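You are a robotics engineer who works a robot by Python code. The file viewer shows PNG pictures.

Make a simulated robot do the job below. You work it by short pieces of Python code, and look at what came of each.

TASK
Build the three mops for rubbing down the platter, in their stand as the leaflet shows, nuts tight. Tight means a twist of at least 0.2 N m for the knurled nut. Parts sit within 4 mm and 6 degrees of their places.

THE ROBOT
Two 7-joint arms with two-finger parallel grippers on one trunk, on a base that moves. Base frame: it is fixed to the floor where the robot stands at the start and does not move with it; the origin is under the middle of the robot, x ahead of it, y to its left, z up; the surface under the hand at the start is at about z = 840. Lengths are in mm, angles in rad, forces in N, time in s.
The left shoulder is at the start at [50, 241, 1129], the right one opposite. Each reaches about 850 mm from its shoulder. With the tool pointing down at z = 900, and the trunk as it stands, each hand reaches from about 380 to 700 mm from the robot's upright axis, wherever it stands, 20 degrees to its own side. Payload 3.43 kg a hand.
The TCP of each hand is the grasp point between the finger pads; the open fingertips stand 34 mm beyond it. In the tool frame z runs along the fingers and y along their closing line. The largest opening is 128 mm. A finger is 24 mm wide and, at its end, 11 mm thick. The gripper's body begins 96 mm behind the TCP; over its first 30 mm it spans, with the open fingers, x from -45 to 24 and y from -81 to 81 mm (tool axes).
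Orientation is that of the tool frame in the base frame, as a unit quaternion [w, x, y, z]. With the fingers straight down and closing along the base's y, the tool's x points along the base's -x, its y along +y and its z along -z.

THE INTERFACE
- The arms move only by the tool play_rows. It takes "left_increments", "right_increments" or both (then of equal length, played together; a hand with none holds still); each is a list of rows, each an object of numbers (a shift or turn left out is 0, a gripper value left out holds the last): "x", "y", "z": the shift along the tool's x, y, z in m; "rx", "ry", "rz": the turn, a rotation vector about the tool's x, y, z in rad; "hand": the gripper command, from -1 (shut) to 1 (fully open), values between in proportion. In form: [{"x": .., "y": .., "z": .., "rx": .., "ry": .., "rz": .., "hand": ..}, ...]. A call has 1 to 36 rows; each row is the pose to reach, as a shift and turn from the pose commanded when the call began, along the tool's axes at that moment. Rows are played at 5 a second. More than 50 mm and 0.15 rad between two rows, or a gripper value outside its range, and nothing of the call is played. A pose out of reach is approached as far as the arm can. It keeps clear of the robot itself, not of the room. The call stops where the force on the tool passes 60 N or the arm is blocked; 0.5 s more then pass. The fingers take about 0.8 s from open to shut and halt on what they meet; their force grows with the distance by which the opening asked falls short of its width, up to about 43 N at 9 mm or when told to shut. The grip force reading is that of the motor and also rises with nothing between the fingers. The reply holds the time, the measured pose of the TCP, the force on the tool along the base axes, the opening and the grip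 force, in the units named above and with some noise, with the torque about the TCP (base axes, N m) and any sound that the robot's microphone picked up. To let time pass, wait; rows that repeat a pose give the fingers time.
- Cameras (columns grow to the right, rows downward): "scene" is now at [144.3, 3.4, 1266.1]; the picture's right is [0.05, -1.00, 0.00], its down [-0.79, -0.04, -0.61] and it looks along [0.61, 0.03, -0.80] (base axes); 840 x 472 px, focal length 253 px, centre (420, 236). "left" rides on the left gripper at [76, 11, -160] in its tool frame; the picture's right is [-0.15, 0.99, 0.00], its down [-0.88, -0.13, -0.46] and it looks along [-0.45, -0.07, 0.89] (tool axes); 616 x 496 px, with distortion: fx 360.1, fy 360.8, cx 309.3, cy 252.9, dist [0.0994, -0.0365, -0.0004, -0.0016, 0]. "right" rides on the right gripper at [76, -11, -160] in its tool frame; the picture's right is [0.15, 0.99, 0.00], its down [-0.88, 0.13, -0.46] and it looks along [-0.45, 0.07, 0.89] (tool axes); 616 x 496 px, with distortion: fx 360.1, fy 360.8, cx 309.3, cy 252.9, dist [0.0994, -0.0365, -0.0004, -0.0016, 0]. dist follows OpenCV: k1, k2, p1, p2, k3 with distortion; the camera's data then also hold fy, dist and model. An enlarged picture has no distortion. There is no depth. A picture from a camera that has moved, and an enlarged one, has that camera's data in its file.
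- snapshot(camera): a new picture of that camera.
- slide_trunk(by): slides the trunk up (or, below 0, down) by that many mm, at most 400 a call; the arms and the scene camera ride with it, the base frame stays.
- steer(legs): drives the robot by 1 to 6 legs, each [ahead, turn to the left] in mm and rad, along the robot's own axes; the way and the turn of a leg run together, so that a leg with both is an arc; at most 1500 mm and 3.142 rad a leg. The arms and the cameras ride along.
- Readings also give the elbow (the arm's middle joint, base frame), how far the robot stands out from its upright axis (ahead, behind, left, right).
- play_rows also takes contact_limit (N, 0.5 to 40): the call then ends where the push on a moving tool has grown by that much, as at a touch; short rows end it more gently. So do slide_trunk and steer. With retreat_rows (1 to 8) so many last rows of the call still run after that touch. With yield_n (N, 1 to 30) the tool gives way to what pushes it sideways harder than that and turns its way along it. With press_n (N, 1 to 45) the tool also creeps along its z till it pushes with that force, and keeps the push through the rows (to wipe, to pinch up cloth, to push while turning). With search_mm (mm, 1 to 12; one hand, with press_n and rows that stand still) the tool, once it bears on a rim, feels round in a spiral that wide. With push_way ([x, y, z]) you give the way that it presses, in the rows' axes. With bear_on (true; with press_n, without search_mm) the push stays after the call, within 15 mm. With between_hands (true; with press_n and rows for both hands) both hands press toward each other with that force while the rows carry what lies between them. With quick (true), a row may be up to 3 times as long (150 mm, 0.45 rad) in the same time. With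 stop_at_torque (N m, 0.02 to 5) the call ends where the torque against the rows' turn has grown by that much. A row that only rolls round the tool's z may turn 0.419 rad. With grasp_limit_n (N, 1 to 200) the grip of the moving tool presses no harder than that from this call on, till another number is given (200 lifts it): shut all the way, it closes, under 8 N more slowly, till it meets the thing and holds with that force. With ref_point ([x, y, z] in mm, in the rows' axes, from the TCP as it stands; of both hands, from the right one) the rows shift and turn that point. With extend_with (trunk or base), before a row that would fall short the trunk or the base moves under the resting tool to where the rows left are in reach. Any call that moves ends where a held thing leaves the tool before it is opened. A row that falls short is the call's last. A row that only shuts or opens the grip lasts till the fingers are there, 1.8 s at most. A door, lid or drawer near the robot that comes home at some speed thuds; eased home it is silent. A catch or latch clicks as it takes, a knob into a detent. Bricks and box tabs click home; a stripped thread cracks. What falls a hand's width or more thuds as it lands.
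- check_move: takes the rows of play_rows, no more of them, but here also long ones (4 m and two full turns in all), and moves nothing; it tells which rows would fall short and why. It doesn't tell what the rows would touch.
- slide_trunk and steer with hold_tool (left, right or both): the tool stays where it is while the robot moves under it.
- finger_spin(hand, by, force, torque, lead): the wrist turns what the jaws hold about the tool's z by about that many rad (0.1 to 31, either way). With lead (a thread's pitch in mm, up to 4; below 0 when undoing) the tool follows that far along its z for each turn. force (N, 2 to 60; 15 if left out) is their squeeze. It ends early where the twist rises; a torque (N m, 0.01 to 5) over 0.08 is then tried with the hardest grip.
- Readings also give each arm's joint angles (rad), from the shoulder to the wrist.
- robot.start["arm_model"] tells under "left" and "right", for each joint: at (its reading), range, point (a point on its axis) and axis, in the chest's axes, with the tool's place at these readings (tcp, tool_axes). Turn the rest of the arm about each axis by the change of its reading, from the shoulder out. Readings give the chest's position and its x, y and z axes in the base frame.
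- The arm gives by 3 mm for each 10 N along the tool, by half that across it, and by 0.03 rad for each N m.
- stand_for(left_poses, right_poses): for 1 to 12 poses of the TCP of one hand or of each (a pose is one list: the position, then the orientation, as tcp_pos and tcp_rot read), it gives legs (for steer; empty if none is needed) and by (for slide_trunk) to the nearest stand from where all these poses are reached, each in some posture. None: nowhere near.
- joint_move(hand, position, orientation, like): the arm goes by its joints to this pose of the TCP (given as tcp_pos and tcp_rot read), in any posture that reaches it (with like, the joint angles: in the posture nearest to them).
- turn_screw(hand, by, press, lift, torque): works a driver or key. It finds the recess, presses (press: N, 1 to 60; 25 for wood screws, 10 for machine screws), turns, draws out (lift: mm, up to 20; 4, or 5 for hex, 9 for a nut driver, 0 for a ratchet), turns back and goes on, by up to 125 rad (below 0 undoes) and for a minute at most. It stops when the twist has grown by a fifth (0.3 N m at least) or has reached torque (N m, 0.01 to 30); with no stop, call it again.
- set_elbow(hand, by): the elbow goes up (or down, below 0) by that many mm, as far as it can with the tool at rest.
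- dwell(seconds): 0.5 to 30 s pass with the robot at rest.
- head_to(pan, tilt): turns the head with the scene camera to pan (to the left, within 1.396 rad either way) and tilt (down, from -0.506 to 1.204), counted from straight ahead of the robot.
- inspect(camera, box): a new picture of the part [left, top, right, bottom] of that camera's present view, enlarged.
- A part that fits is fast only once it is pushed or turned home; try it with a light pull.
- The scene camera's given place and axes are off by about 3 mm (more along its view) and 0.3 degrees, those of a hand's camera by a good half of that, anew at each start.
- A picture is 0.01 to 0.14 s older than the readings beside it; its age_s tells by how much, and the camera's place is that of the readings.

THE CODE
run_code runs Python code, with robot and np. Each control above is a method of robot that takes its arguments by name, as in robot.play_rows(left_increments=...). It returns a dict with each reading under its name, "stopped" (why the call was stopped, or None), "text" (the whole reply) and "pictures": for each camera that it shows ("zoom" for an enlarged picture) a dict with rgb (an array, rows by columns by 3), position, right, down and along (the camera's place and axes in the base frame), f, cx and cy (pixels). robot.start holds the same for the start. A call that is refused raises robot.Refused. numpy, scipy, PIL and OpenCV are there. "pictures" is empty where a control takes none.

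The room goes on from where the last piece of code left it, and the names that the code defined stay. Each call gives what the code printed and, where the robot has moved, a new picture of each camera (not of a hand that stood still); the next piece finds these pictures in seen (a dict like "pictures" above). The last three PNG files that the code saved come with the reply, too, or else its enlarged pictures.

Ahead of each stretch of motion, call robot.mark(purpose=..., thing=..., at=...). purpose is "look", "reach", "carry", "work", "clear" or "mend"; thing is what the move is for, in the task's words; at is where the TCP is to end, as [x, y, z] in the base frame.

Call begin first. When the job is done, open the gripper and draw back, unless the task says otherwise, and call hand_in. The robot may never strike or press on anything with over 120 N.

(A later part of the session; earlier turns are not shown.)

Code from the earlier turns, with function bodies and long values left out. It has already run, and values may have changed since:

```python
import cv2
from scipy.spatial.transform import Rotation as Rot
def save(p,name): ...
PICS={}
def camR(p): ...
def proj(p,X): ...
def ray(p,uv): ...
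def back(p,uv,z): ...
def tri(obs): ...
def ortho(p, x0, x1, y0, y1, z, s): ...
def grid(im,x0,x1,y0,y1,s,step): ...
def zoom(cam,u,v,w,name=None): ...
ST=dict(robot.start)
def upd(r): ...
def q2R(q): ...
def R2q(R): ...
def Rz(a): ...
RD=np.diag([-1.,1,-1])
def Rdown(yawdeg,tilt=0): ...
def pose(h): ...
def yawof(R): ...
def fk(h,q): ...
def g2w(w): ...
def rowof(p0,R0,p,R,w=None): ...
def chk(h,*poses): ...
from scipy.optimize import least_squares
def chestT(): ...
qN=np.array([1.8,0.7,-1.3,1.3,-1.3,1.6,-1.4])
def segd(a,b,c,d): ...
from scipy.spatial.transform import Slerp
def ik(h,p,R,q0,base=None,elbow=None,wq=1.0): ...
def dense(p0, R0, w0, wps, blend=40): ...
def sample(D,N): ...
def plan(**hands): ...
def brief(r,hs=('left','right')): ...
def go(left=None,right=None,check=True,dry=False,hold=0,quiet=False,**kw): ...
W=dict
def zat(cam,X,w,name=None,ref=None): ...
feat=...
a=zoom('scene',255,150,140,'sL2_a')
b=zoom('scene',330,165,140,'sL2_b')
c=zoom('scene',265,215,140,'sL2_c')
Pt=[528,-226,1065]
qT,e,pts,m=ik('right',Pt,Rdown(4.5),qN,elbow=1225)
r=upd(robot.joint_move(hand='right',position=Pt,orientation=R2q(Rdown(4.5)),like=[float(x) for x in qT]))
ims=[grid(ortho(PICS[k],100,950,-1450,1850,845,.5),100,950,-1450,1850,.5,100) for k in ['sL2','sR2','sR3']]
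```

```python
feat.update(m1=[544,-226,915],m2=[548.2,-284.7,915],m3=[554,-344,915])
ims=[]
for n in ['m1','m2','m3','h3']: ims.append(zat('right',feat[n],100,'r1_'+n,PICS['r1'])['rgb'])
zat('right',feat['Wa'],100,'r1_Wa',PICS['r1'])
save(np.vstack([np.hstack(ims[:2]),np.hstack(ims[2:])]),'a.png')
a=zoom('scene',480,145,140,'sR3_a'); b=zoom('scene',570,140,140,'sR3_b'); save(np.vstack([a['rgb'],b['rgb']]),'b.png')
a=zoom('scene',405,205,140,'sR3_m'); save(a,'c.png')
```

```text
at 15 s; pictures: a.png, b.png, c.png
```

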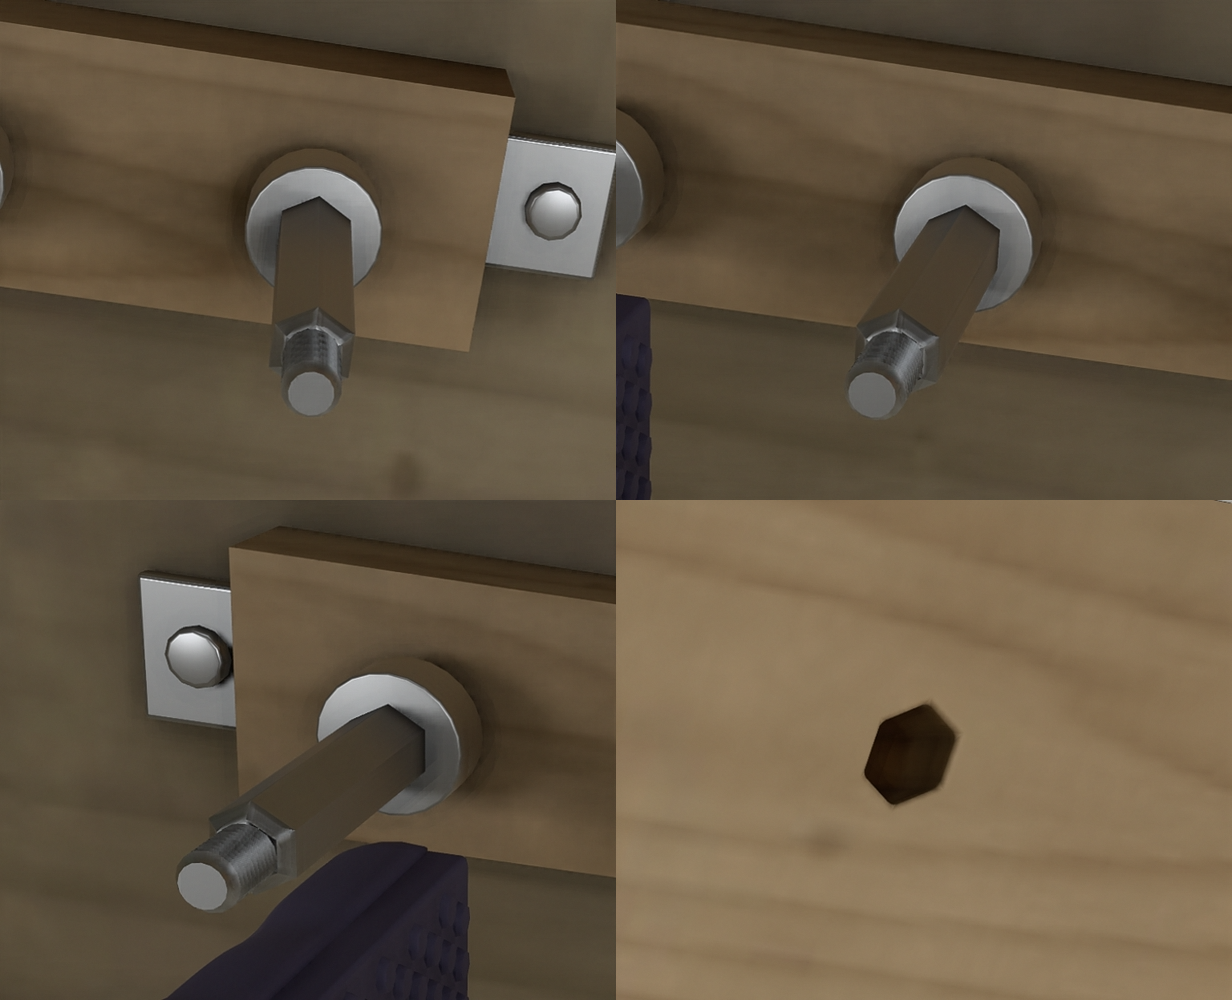

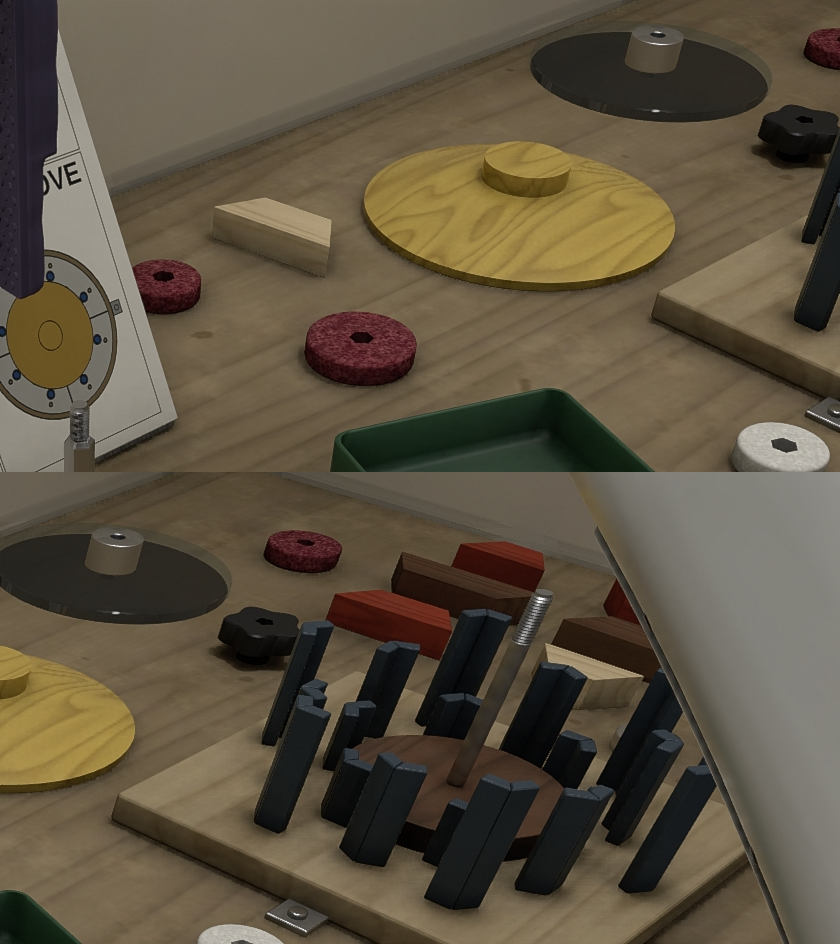

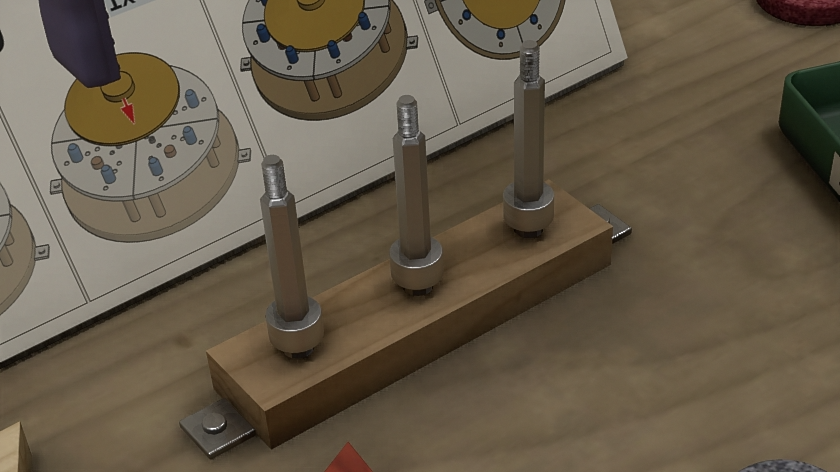

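```python
from scipy.ndimage import map_coordinates, gaussian_filter
from scipy.optimize import minimize
def gray(p): return p['rgb'].astype(float).mean(2) if not p.get('chan') else p['rgb'].astype(float)@np.array(p['chan'])
def hexpts(cx,cy,ang,af,n=9,off=0):
    k=np.arange(6); a=np.radians(ang+30+60*k); nx,ny=np.cos(a),np.sin(a)
    t=np.linspace(-.36,.36,n)*af/np.sqrt(3)
    x=cx+(af/2+off)*nx[:,None]-ny[:,None]*t; y=cy+(af/2+off)*ny[:,None]+nx[:,None]*t
    return x.ravel(),y.ravel()
def sampler(p,z,sig=1.0,log=True):
    g=gaussian_filter(gray(p),sig)
    if log: g=np.log(g+8)
    def S(x,y):
        uv=proj(p,np.stack([x,y,np.full_like(x,z)],-1))
        return map_coordinates(g,[uv[...,1],uv[...,0]],order=1,mode='nearest')
    return S
def fit_hex(p,X,af0=10.8,rng=6,z=None,sign=1,ang0=None,log=False,fixaf=False):
    z=X[2] if z is None else z
    S=sampler(p,z,2.0,log); best=[]
    gx,gy=np.meshgrid(np.arange(-rng,rng+.1,.5),np.arange(-rng,rng+.1,.5)); gx=gx.ravel()+X[0];gy=gy.ravel()+X[1]
    for ang in (np.arange(0,60,6) if ang0 is None else [ang0]):
        xo,yo=hexpts(0,0,ang,af0,5,.7);xi,yi=hexpts(0,0,ang,af0,5,-.7)
        d=sign*(S(gx[:,None]+xo,gy[:,None]+yo)-S(gx[:,None]+xi,gy[:,None]+yi))
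        sc=(np.sign(d)*np.sqrt(abs(d))).mean(1); k=sc.argmax(); best.append((sc[k],gx[k],gy[k],ang))
    _,cx,cy,ang=max(best); v=np.array([cx,cy,ang,af0])
    for sig,dd in ((1.6,.45),(1.0,.18)):
        S=sampler(p,z,sig,log)
        def f(v):
            af=af0 if fixaf else v[3]
            d=sign*(S(*hexpts(v[0],v[1],v[2],af,15,dd))-S(*hexpts(v[0],v[1],v[2],af,15,-dd)))
            return -(np.sign(d)*np.sqrt(abs(d))).mean()
        v=minimize(f,v,method='Nelder-Mead',options=dict(initial_simplex=np.vstack([v,v+np.diag([.3,.3,3,.3])]),xatol=.003,fatol=1e-4)).x
    if fixaf: v[3]=af0
    return dict(X=np.array([v[0],v[1],z]),ang=(v[2]+30)%60-30,af=v[3],sc=-f(v))
def fit_circ(p,X,d0,rng=2,z=None,arc=(0,360),sign=None,fixd=False):
    z=X[2] if z is None else z
    a=np.radians(np.linspace(arc[0],arc[1],90,endpoint=False)); c,s=np.cos(a),np.sin(a)
    S=sampler(p,z,1.5,False)
    def sc(d): return np.sqrt(abs(d)) if sign is None else np.sign(d*sign)*np.sqrt(abs(d))
    gx,gy=np.meshgrid(np.arange(-rng,rng+.1,.25),np.arange(-rng,rng+.1,.25)); gx=gx.ravel()+X[0];gy=gy.ravel()+X[1]
    r=d0/2; d=S(gx[:,None]+(r+.35)*c,gy[:,None]+(r+.35)*s)-S(gx[:,None]+(r-.35)*c,gy[:,None]+(r-.35)*s)
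    k=sc(d).mean(1).argmax(); v=np.array([gx[k],gy[k],d0])
    S=sampler(p,z,1.,False)
    def f(v):
        r=(d0 if fixd else v[2])/2; return -sc(S(v[0]+(r+.17)*c,v[1]+(r+.17)*s)-S(v[0]+(r-.17)*c,v[1]+(r-.17)*s)).mean()
    v=minimize(f,v,method='Nelder-Mead',options=dict(initial_simplex=np.vstack([v,v+np.diag([.2,.2,.2])]),xatol=.003,fatol=1e-4)).x
    return dict(X=np.array([v[0],v[1],z]),d=d0 if fixd else v[2],sc=-f(v))
def show(p,F,half=10,size=240,label=''):
    X=F['X']; s=size/(2*half); im=ortho(p,X[0]-half,X[0]+half,X[1]-half,X[1]+half,X[2],s)
    im=cv2.resize(im,(size,size)); m=max(np.percentile(im,99),40); im=np.clip(im*(235./m),0,255).astype(np.uint8)
    if 'af' in F:
        a=np.radians(F['ang']+60*np.arange(6)); r=F['af']/np.sqrt(3)
    else: a=np.radians(np.arange(0,360,15)); r=F['d']/2
    for x,y in zip(r*np.cos(a),r*np.sin(a)): cv2.circle(im,(int(round((size/2-y*s-.5)*16)),int(round((size/2-x*s-.5)*16))),20,(0,255,0),-1,cv2.LINE_AA,4)
    cv2.putText(im,label,(3,14),0,.45,(255,255,0),1); return im
def tile(ims,n=6):
    h=max(i.shape[0] for i in ims); w=max(i.shape[1] for i in ims)
    ims=[np.pad(i,((0,h-i.shape[0]),(0,w-i.shape[1]),(0,0))) for i in ims]
    n=min(n,len(ims)); ims=ims+[np.zeros_like(ims[0])]*(-len(ims)%n)
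    return np.vstack([np.hstack(ims[i:i+n]) for i in range(0,len(ims),n)])
OBS=[];ims=[]
for k in list(PICS):
    if '_' not in k: continue
    n=k.split('_',1)[1]
    if n in feat and 'cam' in PICS[k] and n[0] in 'hWGw' and k not in('l0_h1',):
        p=PICS[k]; F=fit_hex(p,feat[n],10.8 if n[0]=='h' else 11.5,rng=9)
        print(k,F['X'],'%.1f %.2f sc %.1f'%(F['ang'],F['af'],F['sc'])); ims.append(show(p,F,label=k)); OBS.append([k,n,proj(p,F['X']),F])
save(tile(ims),'a.png')
```

```text
l0_h2 [400.62  36.58 875.  ] 4.8 10.88 sc 7.0
l0_h3 [410.01 -78.78 875.  ] 4.6 10.93 sc 6.5
l0_Wb [ 324.79 -234.96  850.  ] 15.2 12.08 sc 8.4
l0_Gb [ 381.72 -337.95  850.  ] -14.7 12.07 sc 5.6
l0_Wa [560.38  68.37 850.  ] -18.1 12.06 sc 7.6
r0_h2 [399.25  33.12 875.  ] 4.8 10.77 sc 6.8
r0_h3 [408.47 -81.05 875.  ] 6.2 10.71 sc 5.3
r0_Wb [ 324.05 -234.36  850.  ] 14.7 11.97 sc 8.8
r0_Gb [ 380.51 -336.34  850.  ] -14.9 11.96 sc 5.8
sR_h1 [390.23 142.28 875.  ] 4.1 10.68 sc 6.7
sR_h2 [399.44  29.14 875.  ] 4.2 10.68 sc 6.5
sR_h3 [408.62 -84.31 875.  ] 4.3 10.70 sc 6.2
sR_Wb [ 325.22 -238.12  850.  ] 14.8 11.85 sc 6.9
sR_Gb [ 381.38 -340.    850.  ] -15.4 11.69 sc 4.6
sR_Wa [556.96  60.08 850.  ] -17.7 11.80 sc 7.1
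l1_h1 [391.27 151.79 875.  ] 4.9 10.80 sc 6.9
l1_Wa [558.87  66.89 850.  ] -17.8 12.02 sc 8.4
l1_Ga [707.63  79.39 850.  ] -10.7 12.01 sc 6.0
l1_w1 [741.77 171.62 848.  ] 3.2 12.01 sc 5.2
l1_Gd [266.9  562.49 850.  ] -11.9 8.32 sc 2.0
l1_Gc [537.97 808.51 850.  ] -5.1 11.52 sc 1.0
sL2_h1 [396.27 151.84 875.  ] 4.9 10.77 sc 6.0
sL2_h2 [405.31  37.83 875.  ] 4.6 10.75 sc 6.3
sL2_h3 [414.32 -76.19 875.  ] 4.4 10.83 sc 6.6
sL2_Wa [564.4   68.58 850.  ] -18.3 11.82 sc 6.6
sL2_Ga [712.93  80.83 850.  ] -11.1 11.80 sc 4.3
sL2_w1 [746.8 172.1 848. ] 3.1 11.84 sc 3.7
sL2_Gd [259.92 577.47 850.  ] 22.4 11.67 sc 4.5
r1_h3 [410.13 -80.84 875.  ] 4.6 10.70 sc 7.5
r1_Wa [557.7   66.53 850.  ] -18.5 11.95 sc 8.1
at 15 s; pictures: a.png
```

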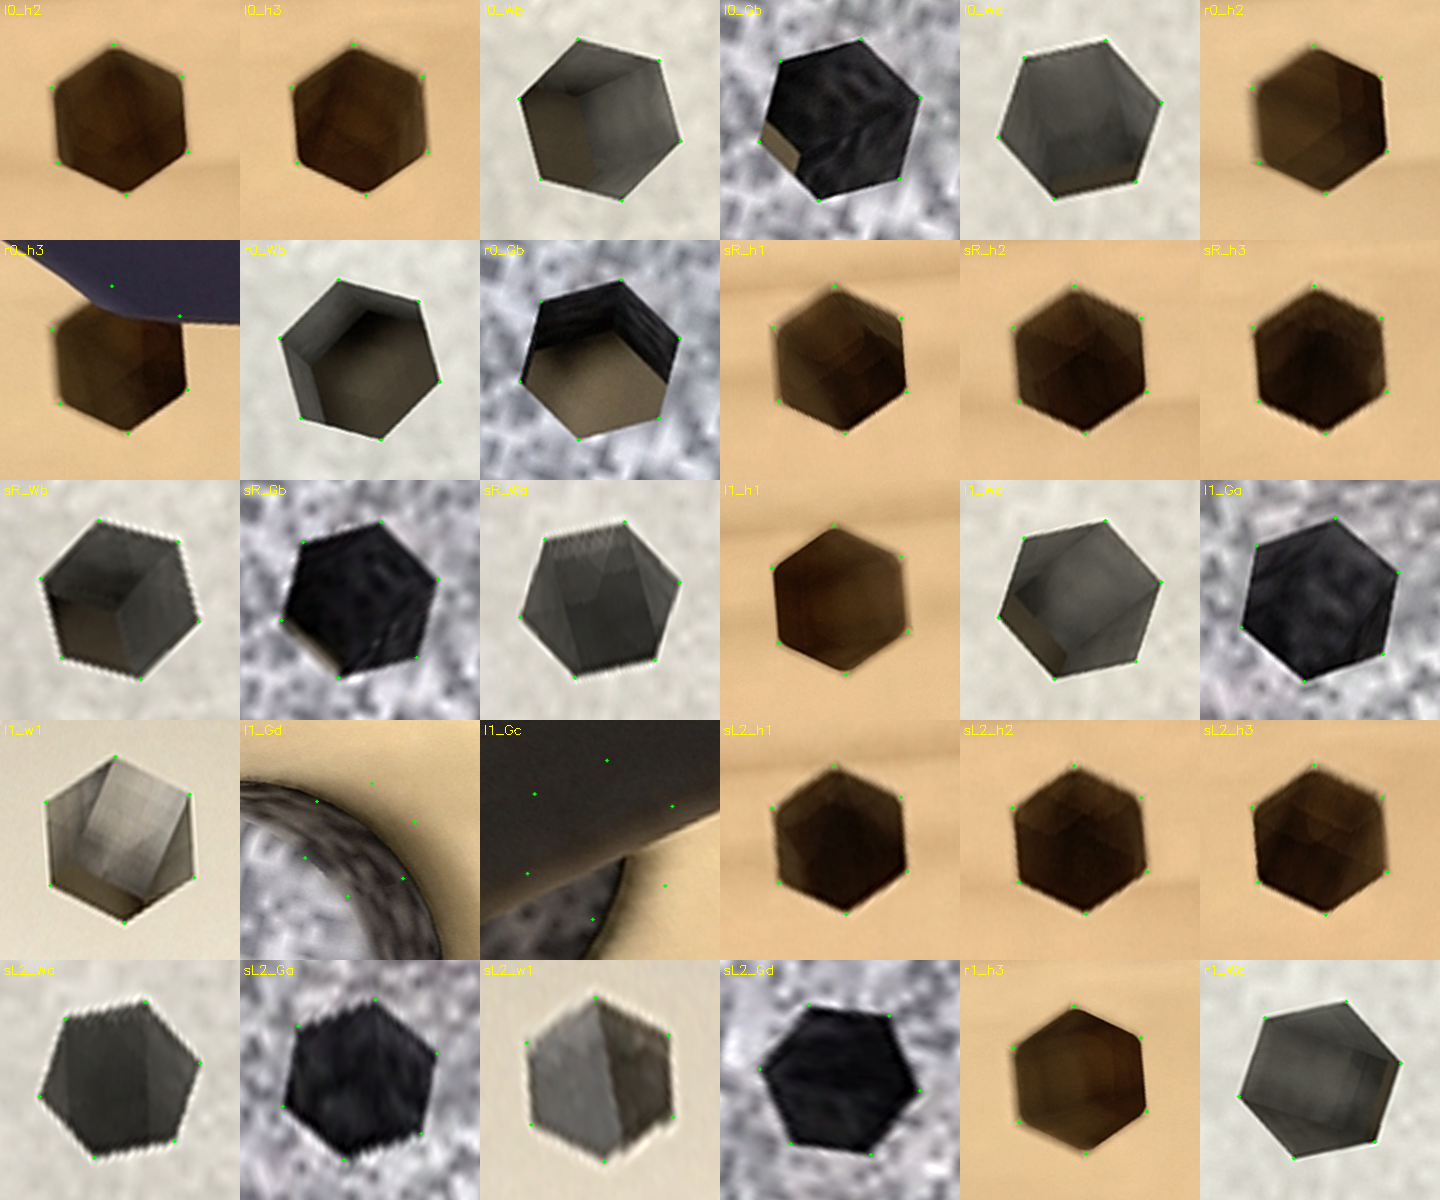

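```python
OBS=[o for o in OBS if o[0] not in('l1_Gd','l1_Gc','r0_h3')]
CAL={c:np.zeros(6) for c in('left','right','scene')}
def cor(p,cal=None):
    v=(CAL if cal is None else cal)[p['cam']]; R=camR(p)
    q=dict(p); R2=Rot.from_rotvec(v[3:]).as_matrix().T@R
    q['position']=p['position']+R.T@v[:3]; q['right'],q['down'],q['along']=R2; return q
PTS={}
EXTRA=[]
def BA(verbose=True):
    names=sorted({o[1] for o in OBS}); cams=['left','right','scene']
    X0=np.array([PTS.get(n,feat.get(n)) for n in names],float)
    def unpack(v): return {c:v[6*i:6*i+6] for i,c in enumerate(cams)}, dict(zip(names,v[18:].reshape(-1,3)))
    def f(v,det=False):
        cal,P=unpack(v); e=[];D=[]
        for o in OBS:
            p=cor(PICS[o[0]],cal); d=ray(p,o[2]); w=P[o[1]]-p['position']; r=w-d*(w@d); sg=.15+.0005*np.linalg.norm(w)*(1.5 if p['cam']=='scene' else 1)
            e+=list(r/sg); D.append((o[0],o[1],r))
        for c in cams:
            k=1.8 if c=='scene' else 1; e+=list(cal[c][:3]/(1.5*k))+list(cal[c][3:]/(.003*k))
        hz=[P[n][2] for n in names if n in('h1','h2','h3')]; e+=list((hz-np.mean(hz))/.1)
        dz=[P[n][2] for n in names if n[0] in 'WGR' and len(n)==2]; e+=list((dz-np.mean(dz))/.1)
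        for g in EXTRA: e+=list(g(cal,P))
        return D if det else np.array(e)
    v0=np.concatenate([CAL[c] for c in cams]+[X0.ravel()])
    s=least_squares(f,v0,x_scale=np.concatenate([[1,1,1,.002,.002,.002]]*3+[np.ones(X0.size)]),loss='soft_l1')
    cal,P=unpack(s.x); CAL.update(cal); PTS.update(P)
    if verbose:
        C=np.sqrt(np.diag(np.linalg.inv(s.jac.T@s.jac)))
        for i,c in enumerate(cams): print(c,cal[c][:3],cal[c][3:]*1000,'sd',C[6*i:6*i+3],C[6*i+3:6*i+6]*1000)
        for i,n in enumerate(names): print(n,P[n],C[18+3*i:21+3*i])
        print([(a,round(float(np.linalg.norm(r)),2)) for a,b,r in f(s.x,True)])
BA()
def toolH(p,tcp=None):
    # picture expressed in the hand frame (x fwd, y left, z up when pointing down)
    t,R=tcp or p['tcp']; Rh=R@RD; q=dict(p); q['position']=Rh.T@(p['position']-t)
    for k in('right','down','along'): q[k]=Rh.T@p[k]
    return q
for k in ['l0_h2','l1_h1','r0_h2','r1_h3']:
    q=toolH(PICS[k]); q2=toolH(cor(PICS[k])); print(k,q['position'],np.round(q['along'],4).tolist(),np.round(q['right'],4).tolist(),q2['position'])
```

```text
left [0.67 0.36 2.15] [ 0.38  0.61 -1.64] sd [0.98 1.07 1.48] [2.2  2.02 1.21]
right [ 0.58  1.79 -0.22] [-0.99  0.66  0.03] sd [1.07 1.46 1.29] [2.72 2.12 1.68]
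scene [-0.98  0.86 -5.43] [-1.68 -6.04  0.75] sd [1.19 1.63 1.22] [2.66 2.   1.6 ]
Ga [707.52  81.89 850.09] [1.26 1.11 1.68]
Gb [ 382.66 -335.34  850.09] [0.97 0.92 1.68]
Gd [253.04 580.96 850.09] [1.28 1.82 1.68]
Wa [559.65  68.94 850.08] [0.92 0.85 1.67]
Wb [ 325.95 -233.11  850.09] [0.83 0.75 1.68]
h1 [392.65 152.5  872.91] [0.73 0.74 1.53]
h2 [402.09  37.3  872.91] [0.81 0.7  1.53]
h3 [411.42 -78.04 872.91] [0.77 0.68 1.53]
w1 [742.11 173.53 847.24] [1.7  1.18 2.23]
[('l0_h2', 0.19), ('l0_h3', 0.08), ('l0_Wb', 0.24), ('l0_Gb', 0.37), ('l0_Wa', 0.17), ('r0_h2', 0.19), ('r0_Wb', 0.07), ('r0_Gb', 0.08), ('sR_h1', 0.05), ('sR_h2', 0.05), ('sR_h3', 0.1), ('sR_Wb', 0.31), ('sR_Gb', 0.36), ('sR_Wa', 0.28), ('l1_h1', 0.11), ('l1_Wa', 0.33), ('l1_Ga', 0.09), ('l1_w1', 0.07), ('sL2_h1', 0.2), ('sL2_h2', 0.12), ('sL2_h3', 0.36), ('sL2_Wa', 0.08), ('sL2_Ga', 0.17), ('sL2_w1', 0.19), ('sL2_Gd', 0.0), ('r1_h3', 0.17), ('r1_Wa', 0.1)]
l0_h2 [-75.38  11.38 161.77] [0.4491, -0.0657, -0.891] [0.146, 0.9892, 0.0006] [-73.99  11.85 160.03]
l1_h1 [-75.26  10.99 159.3 ] [0.4524, -0.0655, -0.8894] [0.1447, 0.9895, 0.0007] [-73.87  11.46 157.55]
r0_h2 [-77.78 -12.06 158.6 ] [0.4509, 0.067, -0.8901] [-0.1469, 0.9892, 0.0001] [-76.38 -11.26 159.61]
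r1_h3 [-76.26 -12.   158.55] [0.4501, 0.0659, -0.8905] [-0.1455, 0.9894, -0.0003] [-74.86 -11.22 159.56]
at 15 s; pictures: none, as the robot has not moved
```

```python
PICS['sR3_m']['cam']='scene'; PICS['rz_rack']['cam']='right'
for k in ['r0','r1']: PICS[k]['cam']='right'
for k in ['l0','l1']: PICS[k]['cam']='left'
for k in PICS:
    if k.startswith('s'): PICS[k]['cam']='scene'
sp=cor(PICS['sR3_m']); ims=[]
MT={}
for n,tip,col,stip,scol in [('m1',(311,393),(314,231),(272,160),(292,314)),('m2',(256,394),(348,243),(406,100),(415,254)),('m3',(203,386),(389,243),(529,46),(529,198))]:
    p=cor(PICS['r1_'+n])
    T,e=tri([(p,tip),(sp,stip)]); C,e2=tri([(p,col),(sp,scol)]); print(n,T,e,C,e2)
    Ft=fit_circ(p,T,5.6,sign=-1); Fc=fit_circ(p,C,20,arc=(60,300)); Fh=fit_hex(p,Fc['X'],11.2,rng=1)
    print(Ft,Fc,Fh); ims+=[show(p,Ft,6,300),show(p,Fc,14,300),show(p,Fh,10,300)]; MT[n]=(Ft,Fc)
save(tile(ims,3),'a.png')
print('rack top',tri([(cor(PICS['r1_m1']),(514,97)),(sp,(269,412))]), tri([(cor(PICS['r1_m3']),(230,47)),(sp,(612,226))]))
print('rack foot',tri([(cor(PICS['r1_m1']),(506,69)),(sp,(273,447))]))
for h,k in(('right','r1'),):
    a=zoom(h,185,205,90);b=zoom(h,428,235,90); a['cam']=b['cam']=h; PICS['r1_f1']=a;PICS['r1_f2']=b; a['tcp']=b['tcp']=pose(h)
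    save(np.hstack([a['rgb'],b['rgb']]),'b.png')
```

```text
m1 [ 553.65 -222.36  952.09] [array([-0.7, -0.8]), array([-0.4, -0.1])] [ 553.94 -222.04  877.62] [array([1.2, 1.3]), array([0.7, 0.1])]
{'X': array([ 553.76, -222.28,  952.09]), 'd': np.float64(5.966824661804406), 'sc': np.float64(5.523705072719749)} {'X': array([ 554.27, -222.32,  877.62]), 'd': np.float64(21.459511976054294), 'sc': np.float64(7.353718079928817)} {'X': array([ 554.73, -222.13,  877.62]), 'ang': np.float64(6.811937417594898), 'af': np.float64(11.778113054175224), 'sc': np.float64(4.027440279268441)}
m2 [ 558.93 -282.4   951.67] [array([0.4, 0.4]), array([0.2, 0. ])] [ 559.66 -282.48  876.04] [array([0.5, 0.5]), array([0.3, 0. ])]
{'X': array([ 558.98, -282.48,  951.67]), 'd': np.float64(5.9699078626693165), 'sc': np.float64(5.014293140246687)} {'X': array([ 559.77, -282.69,  876.04]), 'd': np.float64(21.596694791199422), 'sc': np.float64(7.348896564735203)} {'X': array([ 559.91, -282.77,  876.04]), 'ang': np.float64(4.674893471980077), 'af': np.float64(11.22556255891677), 'sc': np.float64(3.602675521292703)}
m3 [ 564.31 -342.77  950.83] [array([0.8, 0.6]), array([ 0.3, -0. ])] [ 564.76 -343.35  875.21] [array([0.1, 0.1]), array([ 0.1, -0. ])]
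{'X': array([ 564.28, -343.  ,  950.83]), 'd': np.float64(6.0041445349835065), 'sc': np.float64(6.820492952168102)} {'X': array([ 564.77, -343.56,  875.21]), 'd': np.float64(21.06847178979648), 'sc': np.float64(5.842388448480065)} {'X': array([ 565.13, -343.47,  875.21]), 'ang': np.float64(5.13009590891555), 'af': np.float64(11.228210250947026), 'sc': np.float64(3.549231767363999)}
rack top (array([ 529.33, -194.97,  858.78]), [array([-3.4, -4. ]), array([-2.2, -0.3])]) (array([ 544.72, -374.04,  859.15]), [array([0.5, 0.4]), array([ 0.2, -0. ])])
rack foot (array([ 529.29, -194.59,  839.07]), [array([-1.6, -1.8]), array([-1. , -0.1])])
at 15 s; pictures: a.png, b.png
```

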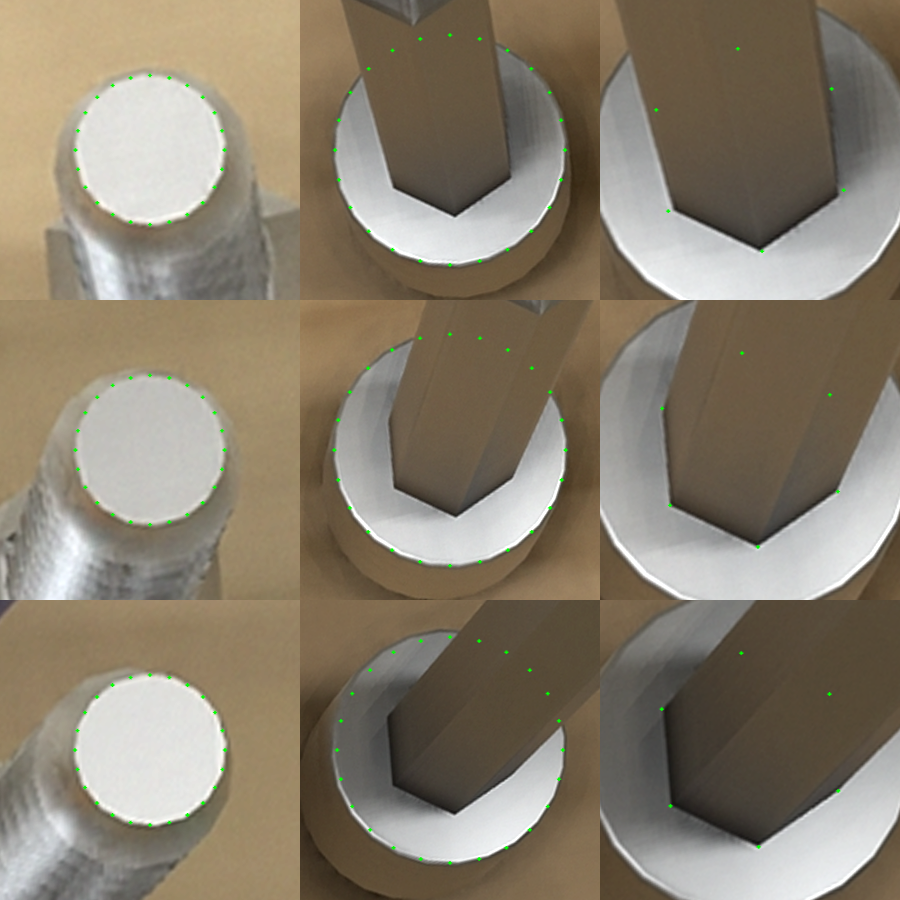

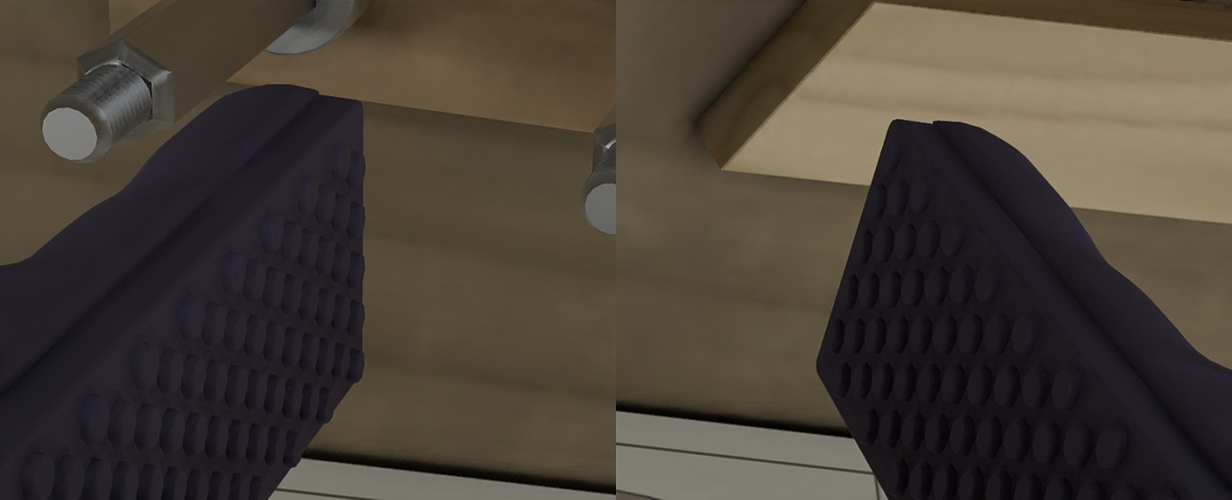

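```python
for k,pts in (('r1_f1',[(361,101),(361,381)]),('r1_f2',[(275,121),(201,367)])):
    q=toolH(cor(PICS[k]))
    for uv in pts: print(k,uv,back(q,uv,-34),back(q,uv,-32))
for i in range(3):
    r=robot.snapshot(camera='right'); print(r['right_tcp_pos'],r['right_tcp_rot'],r['pictures']['right']['position'],r['pictures']['right']['along'].tolist(), r['time_s'])
print(r['text'])
for h in('left','right'):
    p,R,_,_=fk(h,ST[h+'_joint angles']); print(h,p+chestT()[0],ST[h+'_tcp_pos'],R[:,2].round(4).tolist())
```

```text
r1_f1 (361, 101) [ -9.58 -65.19 -34.  ] [-10.25 -64.63 -32.  ]
r1_f1 (361, 381) [ 14.49 -65.13 -34.  ] [ 13.56 -64.58 -32.  ]
r1_f2 (275, 121) [ -9.38  63.76 -34.  ] [-10.06  62.99 -32.  ]
r1_f2 (201, 367) [ 13.58  63.94 -34.  ] [ 12.66  63.17 -32.  ]
Traceback (most recent call last):
  File "code22", line 6, in <module>
    r=robot.snapshot(camera='right'); print(r['right_tcp_pos'],r['right_tcp_rot'],r['pictures']['right']['position'],r['pictures']['right']['along'].tolist(), r['time_s'])
                                            ~^^^^^^^^^^^^^^^^^
KeyError: 'right_tcp_pos'
at 15 s; pictures: none, as the robot has not moved
```

```python
MOUNT={}
def mkmount(h,keys,pos):
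    # rotation of the given camera in the hand frame, averaged; pos: calibrated camera place in the hand frame
    Rs=[camR(toolH(PICS[k])) for k in keys]
    MOUNT[h]=dict(R=Rot.from_matrix(np.array(Rs)).mean().as_matrix(),pos=np.array(pos,float))
mkmount('right',['r0_h2','r1_h3'],[-77.1,-10.5,159.6]); mkmount('left',['l0_h2','l1_h1'],[-75.5,11.3,159.6])
def snap(cam):
    p=robot.snapshot(camera=cam)['pictures'][cam]; p['cam']=cam; return p
def hand_of(p):
    M=MOUNT[p['cam']]; Rh=camR(p).T@M['R']
    return cor(p)['position']-Rh@M['pos'],Rh
def rpose(h): return np.array(ST[h+'_tcp_pos'],float),q2R(ST[h+'_tcp_rot'])
def pose(h):
    t,Rh=hand_of(snap(h)); return t,Rh@RD
def inH(p):
    t,Rh=hand_of(p); c=cor(p); q=dict(c); q['position']=Rh.T@(c['position']-t)
    for k in('right','down','along'): q[k]=Rh.T@c[k]
    return q
def zat(cam,X,w,name=None,ref=None):
    ref=ref or snap(cam); ref['cam']=cam
    u,v=proj(cor(ref),X); p=zoom(cam,u,v,w,name); p['cam']=cam
    return p
def dense(p0,R0,w0,wps,blend=40):
    P=[np.array(p0,float)];Rs=[R0];Ws=[w0];V=[]
    for w in wps:
        P.append(np.array(w.get('p',P[-1]),float));Rs.append(w.get('R',Rs[-1]));Ws.append(w.get('w',Ws[-1]));V.append(w.get('v',46))
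    n=len(wps); L=[]
    for i in range(n):
        L.append(max(np.linalg.norm(P[i+1]-P[i]),330*Rot.from_matrix(Rs[i].T@Rs[i+1]).magnitude(),1e-3))
    S=np.concatenate([[0],np.cumsum(L)]); s=np.linspace(0,S[-1],max(int(S[-1]/0.25),60))
    P=np.array(P); pos=np.stack([np.interp(s,S,P[:,k]) for k in range(3)],1)
    for i in range(1,n):
        b=min(wps[i-1].get('b',blend),L[i-1]*(.5 if i>1 else .9),L[i]*(.5 if i<n-1 else .9))
        if b<=0: continue
        A=P[i]+(P[i-1]-P[i])*b/L[i-1];B=P[i]+(P[i+1]-P[i])*b/L[i]
        m=(s>S[i]-b)&(s<S[i]+b);t=((s[m]-S[i]+b)/(2*b))[:,None]
        pos[m]=(1-t)**2*A+2*t*(1-t)*P[i]+t*t*B
    rot=Slerp(S,Rot.from_matrix(np.array(Rs)))(np.clip(s,0,S[-1]))
    seg=np.clip(np.searchsorted(S,s,side='right')-1,0,n-1); Wd=np.array(Ws[1:],float)[seg]
    v=np.array(V,float)[seg]
    acc=16.; v[0]=v[-1]=1.0; ds=s[1]-s[0]
    for i in range(1,len(s)): v[i]=min(v[i],np.sqrt(v[i-1]**2+2*acc*ds))
    for i in range(len(s)-2,-1,-1): v[i]=min(v[i],np.sqrt(v[i+1]**2+2*acc*ds))
    T=np.concatenate([[0],np.cumsum(2*ds/(v[1:]+v[:-1]))])
    return dict(s=s,T=T,pos=pos,rot=rot,W=Wd)
def brief(r,hs=('left','right')):
    for h in hs:
        p,R=pose(h); print(h,p,'rd-cam',rpose(h)[0]-p,'yaw %.2f'%yawof(R),'z',R[:2,2].round(4).tolist(),'w',ST[h+'_gripper_width'],'gf',ST[h+'_grip_force'],'F',ST[h+'_ft_force'],'T',ST[h+'_wrist_torque'],'q',ST[h+'_joint angles'],'elb',ST[h+'_elbow'])
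    known=('time_s','left_','right_','trunk travel','robot x','stands out','chest','head pan','left joints allow','right joints allow')
    print('t',ST['time_s'],'base',ST['robot x, y, heading'],'chest z',ST['chest position'][2],'stopped',r.get('stopped'),[l for l in r['text'].split('\n') if not l.startswith(known)])
print(pose('right'))
YB=4.6
robot.mark(purpose='reach',thing='first mandrel',at=[554,-222,931])
r=go(right=[W(p=[553.9,-222.3,1003],R=Rdown(YB),w=34,v=20)])
p=zat('right',[553.8,-222.3,952],100,'r2_m1'); F=fit_circ(cor(p),[553.8,-222.3,952],6,sign=-1); print(F); save(p,'a.png')
```

```text
(array([ 530.93, -226.13, 1065.31]), array([[-1.  , -0.08, -0.  ],
       [-0.08,  1.  , -0.  ],
       [ 0.  , -0.  , -1.  ]]))
right [ 553.91 -223.49 1003.7 ] rd-cam [-1.51  1.49 -0.1 ] yaw 4.54 z [0.0029, 0.0035] w 34.3 gf 0.0 F [0.2, 0.2, 0.3] T [-0.01, 0.0, 0.0] q [1.881, 0.586, -1.724, 1.278, -1.328, 1.66, -2.539] elb [307.0, -396.9, 1205.0]
t 16.6 base [1.6, 1.7, 0.002] chest z 1127.8 stopped None []
{'X': array([ 553.04, -223.55,  952.  ]), 'd': np.float64(5.66958475099333), 'sc': np.float64(3.4576343900076445)}
at 17 s; pictures: scene, right, a.png
```

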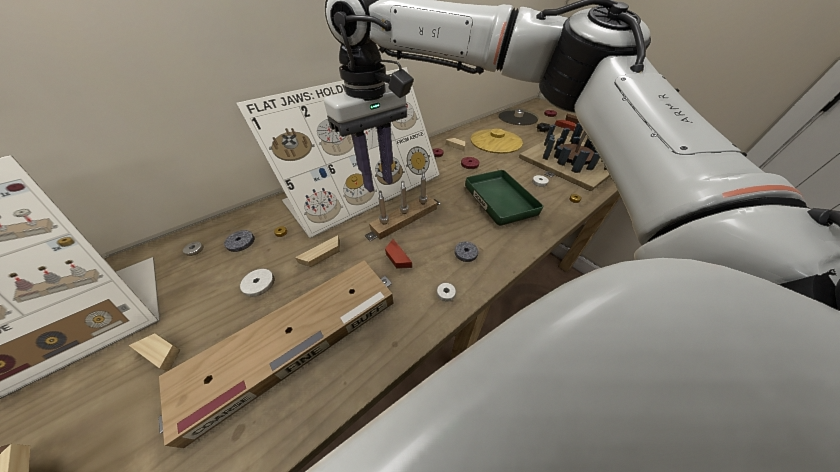

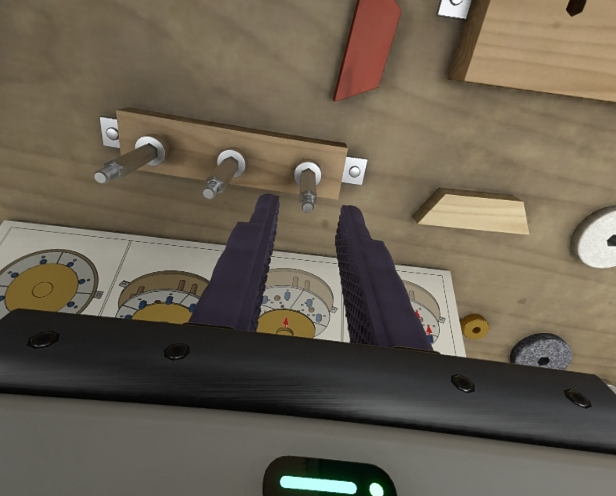

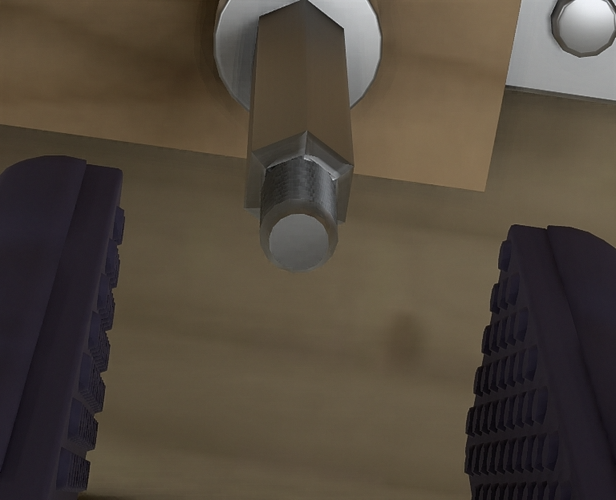

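```python
LOG=[]
def rec(h):
    p=snap(h); LOG.append(dict(h=h,cam={k:v for k,v in p.items() if k!='rgb'},tcp=rpose(h),q=np.array(ST[h+'_joint angles']),chest=chestT())); return p
p=rec('right'); print(r['pictures'].keys())
t,R=rpose('right'); p['tcp']=(t,R); q=toolH(p); print(ST['right_tcp_rot'],q['position'],np.round(q['along'],4).tolist(),np.round(q['right'],4).tolist())
print(r['pictures']['right']['position'],r['pictures']['right']['along'].tolist(),p['position'],p['along'].tolist())
ims=[]
for n in ['m1','m2','m3']:
    Ft,Fc=MT[n]; z=zat('right',(Ft['X']+Fc['X'])/2,100,'r2_'+n); c=cor(z)
    F=fit_circ(c,Ft['X'],6,sign=-1,fixd=True); G=fit_circ(c,Fc['X'],21.5,arc=(70,290),sign=-1); print(n,F['X']-Ft['X'],G['X']-Fc['X'],G['d']); ims+=[show(c,F,6),show(c,G,14)]
for n in ['Ga']:
    c=cor(zat('right',PTS[n],100,'r2_'+n)); F=fit_hex(c,PTS[n],12); print(n,F['X']-PTS[n],F['af']); ims.append(show(c,F))
save(tile(ims),'a.png')
```

```text
dict_keys([])
[0.002, -0.04, 0.999, 0.001] [-76.97 -13.05 158.74] [0.4497, 0.0673, -0.8907] [-0.1454, 0.9894, 0.0014]
Traceback (most recent call last):
  File "code24", line 7, in <module>
    print(r['pictures']['right']['position'],r['pictures']['right']['along'].tolist(),p['position'],p['along'].tolist())
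          ~~~~~~~~~~~~~^^^^^^^^^
KeyError: 'right'
at 17 s; pictures: none, as the robot has not moved
```

```python
ims=[]
for n in ['m1','m2','m3']:
    Ft,Fc=MT[n]; z=zat('right',(Ft['X']+Fc['X'])/2,100,'r2_'+n); c=cor(z)
    F=fit_circ(c,Ft['X'],6,sign=-1,fixd=True); G=fit_circ(c,Fc['X'],21.5,arc=(70,290),sign=-1); print(n,F['X']-Ft['X'],G['X']-Fc['X'],G['d']); ims+=[show(c,F,6),show(c,G,14)]
for n in ['Ga']:
    c=cor(zat('right',PTS[n],100,'r2_'+n)); F=fit_hex(c,PTS[n],12); print(n,F['X']-PTS[n],F['af']); ims.append(show(c,F))
save(tile(ims),'a.png')
for n in ['h1','h2','h3','Wb']:
    c=cor(zat('scene',PTS[n],140,'sR4_'+n)); F=fit_hex(c,PTS[n],10.8 if n[0]=='h' else 12); print(n,F['X']-PTS[n],F['af'],c['position'])
p,R,_,_=fk('right',ST['right_joint angles']); print(chestT()[1]@p+chestT()[0],ST['right_tcp_pos'],(chestT()[1]@R)[:,2].round(4).tolist(),ST['chest position'],ST['chest axes'])
```

```text
m1 [-0.55 -1.16  0.  ] [-0.56 -1.2   0.  ] 21.515493307733614
m2 [-0.74 -1.39  0.  ] [-0.78 -1.39  0.  ] 21.65113117147106
m3 [-0.84 -1.72  0.  ] [-0.6  -1.51  0.  ] 21.76296528616945
Ga [ 1.22 -0.48  0.  ] 12.045836556805854
h1 [ 0.15 -0.04  0.  ] 10.915696316982515 [ 133.42  -42.1  1276.7 ]
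h2 [ 0.09 -0.02  0.  ] 10.853654502410912 [ 133.42  -42.1  1276.7 ]
h3 [0.15 0.12 0.  ] 10.883080586431603 [ 133.42  -42.1  1276.7 ]
Wb [-0.01  0.41  0.  ] 11.870848407896343 [ 133.42  -42.1  1276.7 ]
[ 550.91 -220.73 1004.19] [552.4, -222.0, 1003.6] [0.0024, 0.0046, -1.0] [-0.4, 1.0, 1127.8] [[1.0, 0.0, 0.0], [0.0, 1.0, -0.0002], [0.0, 0.0002, 1.0]]
at 17 s; pictures: a.png
```

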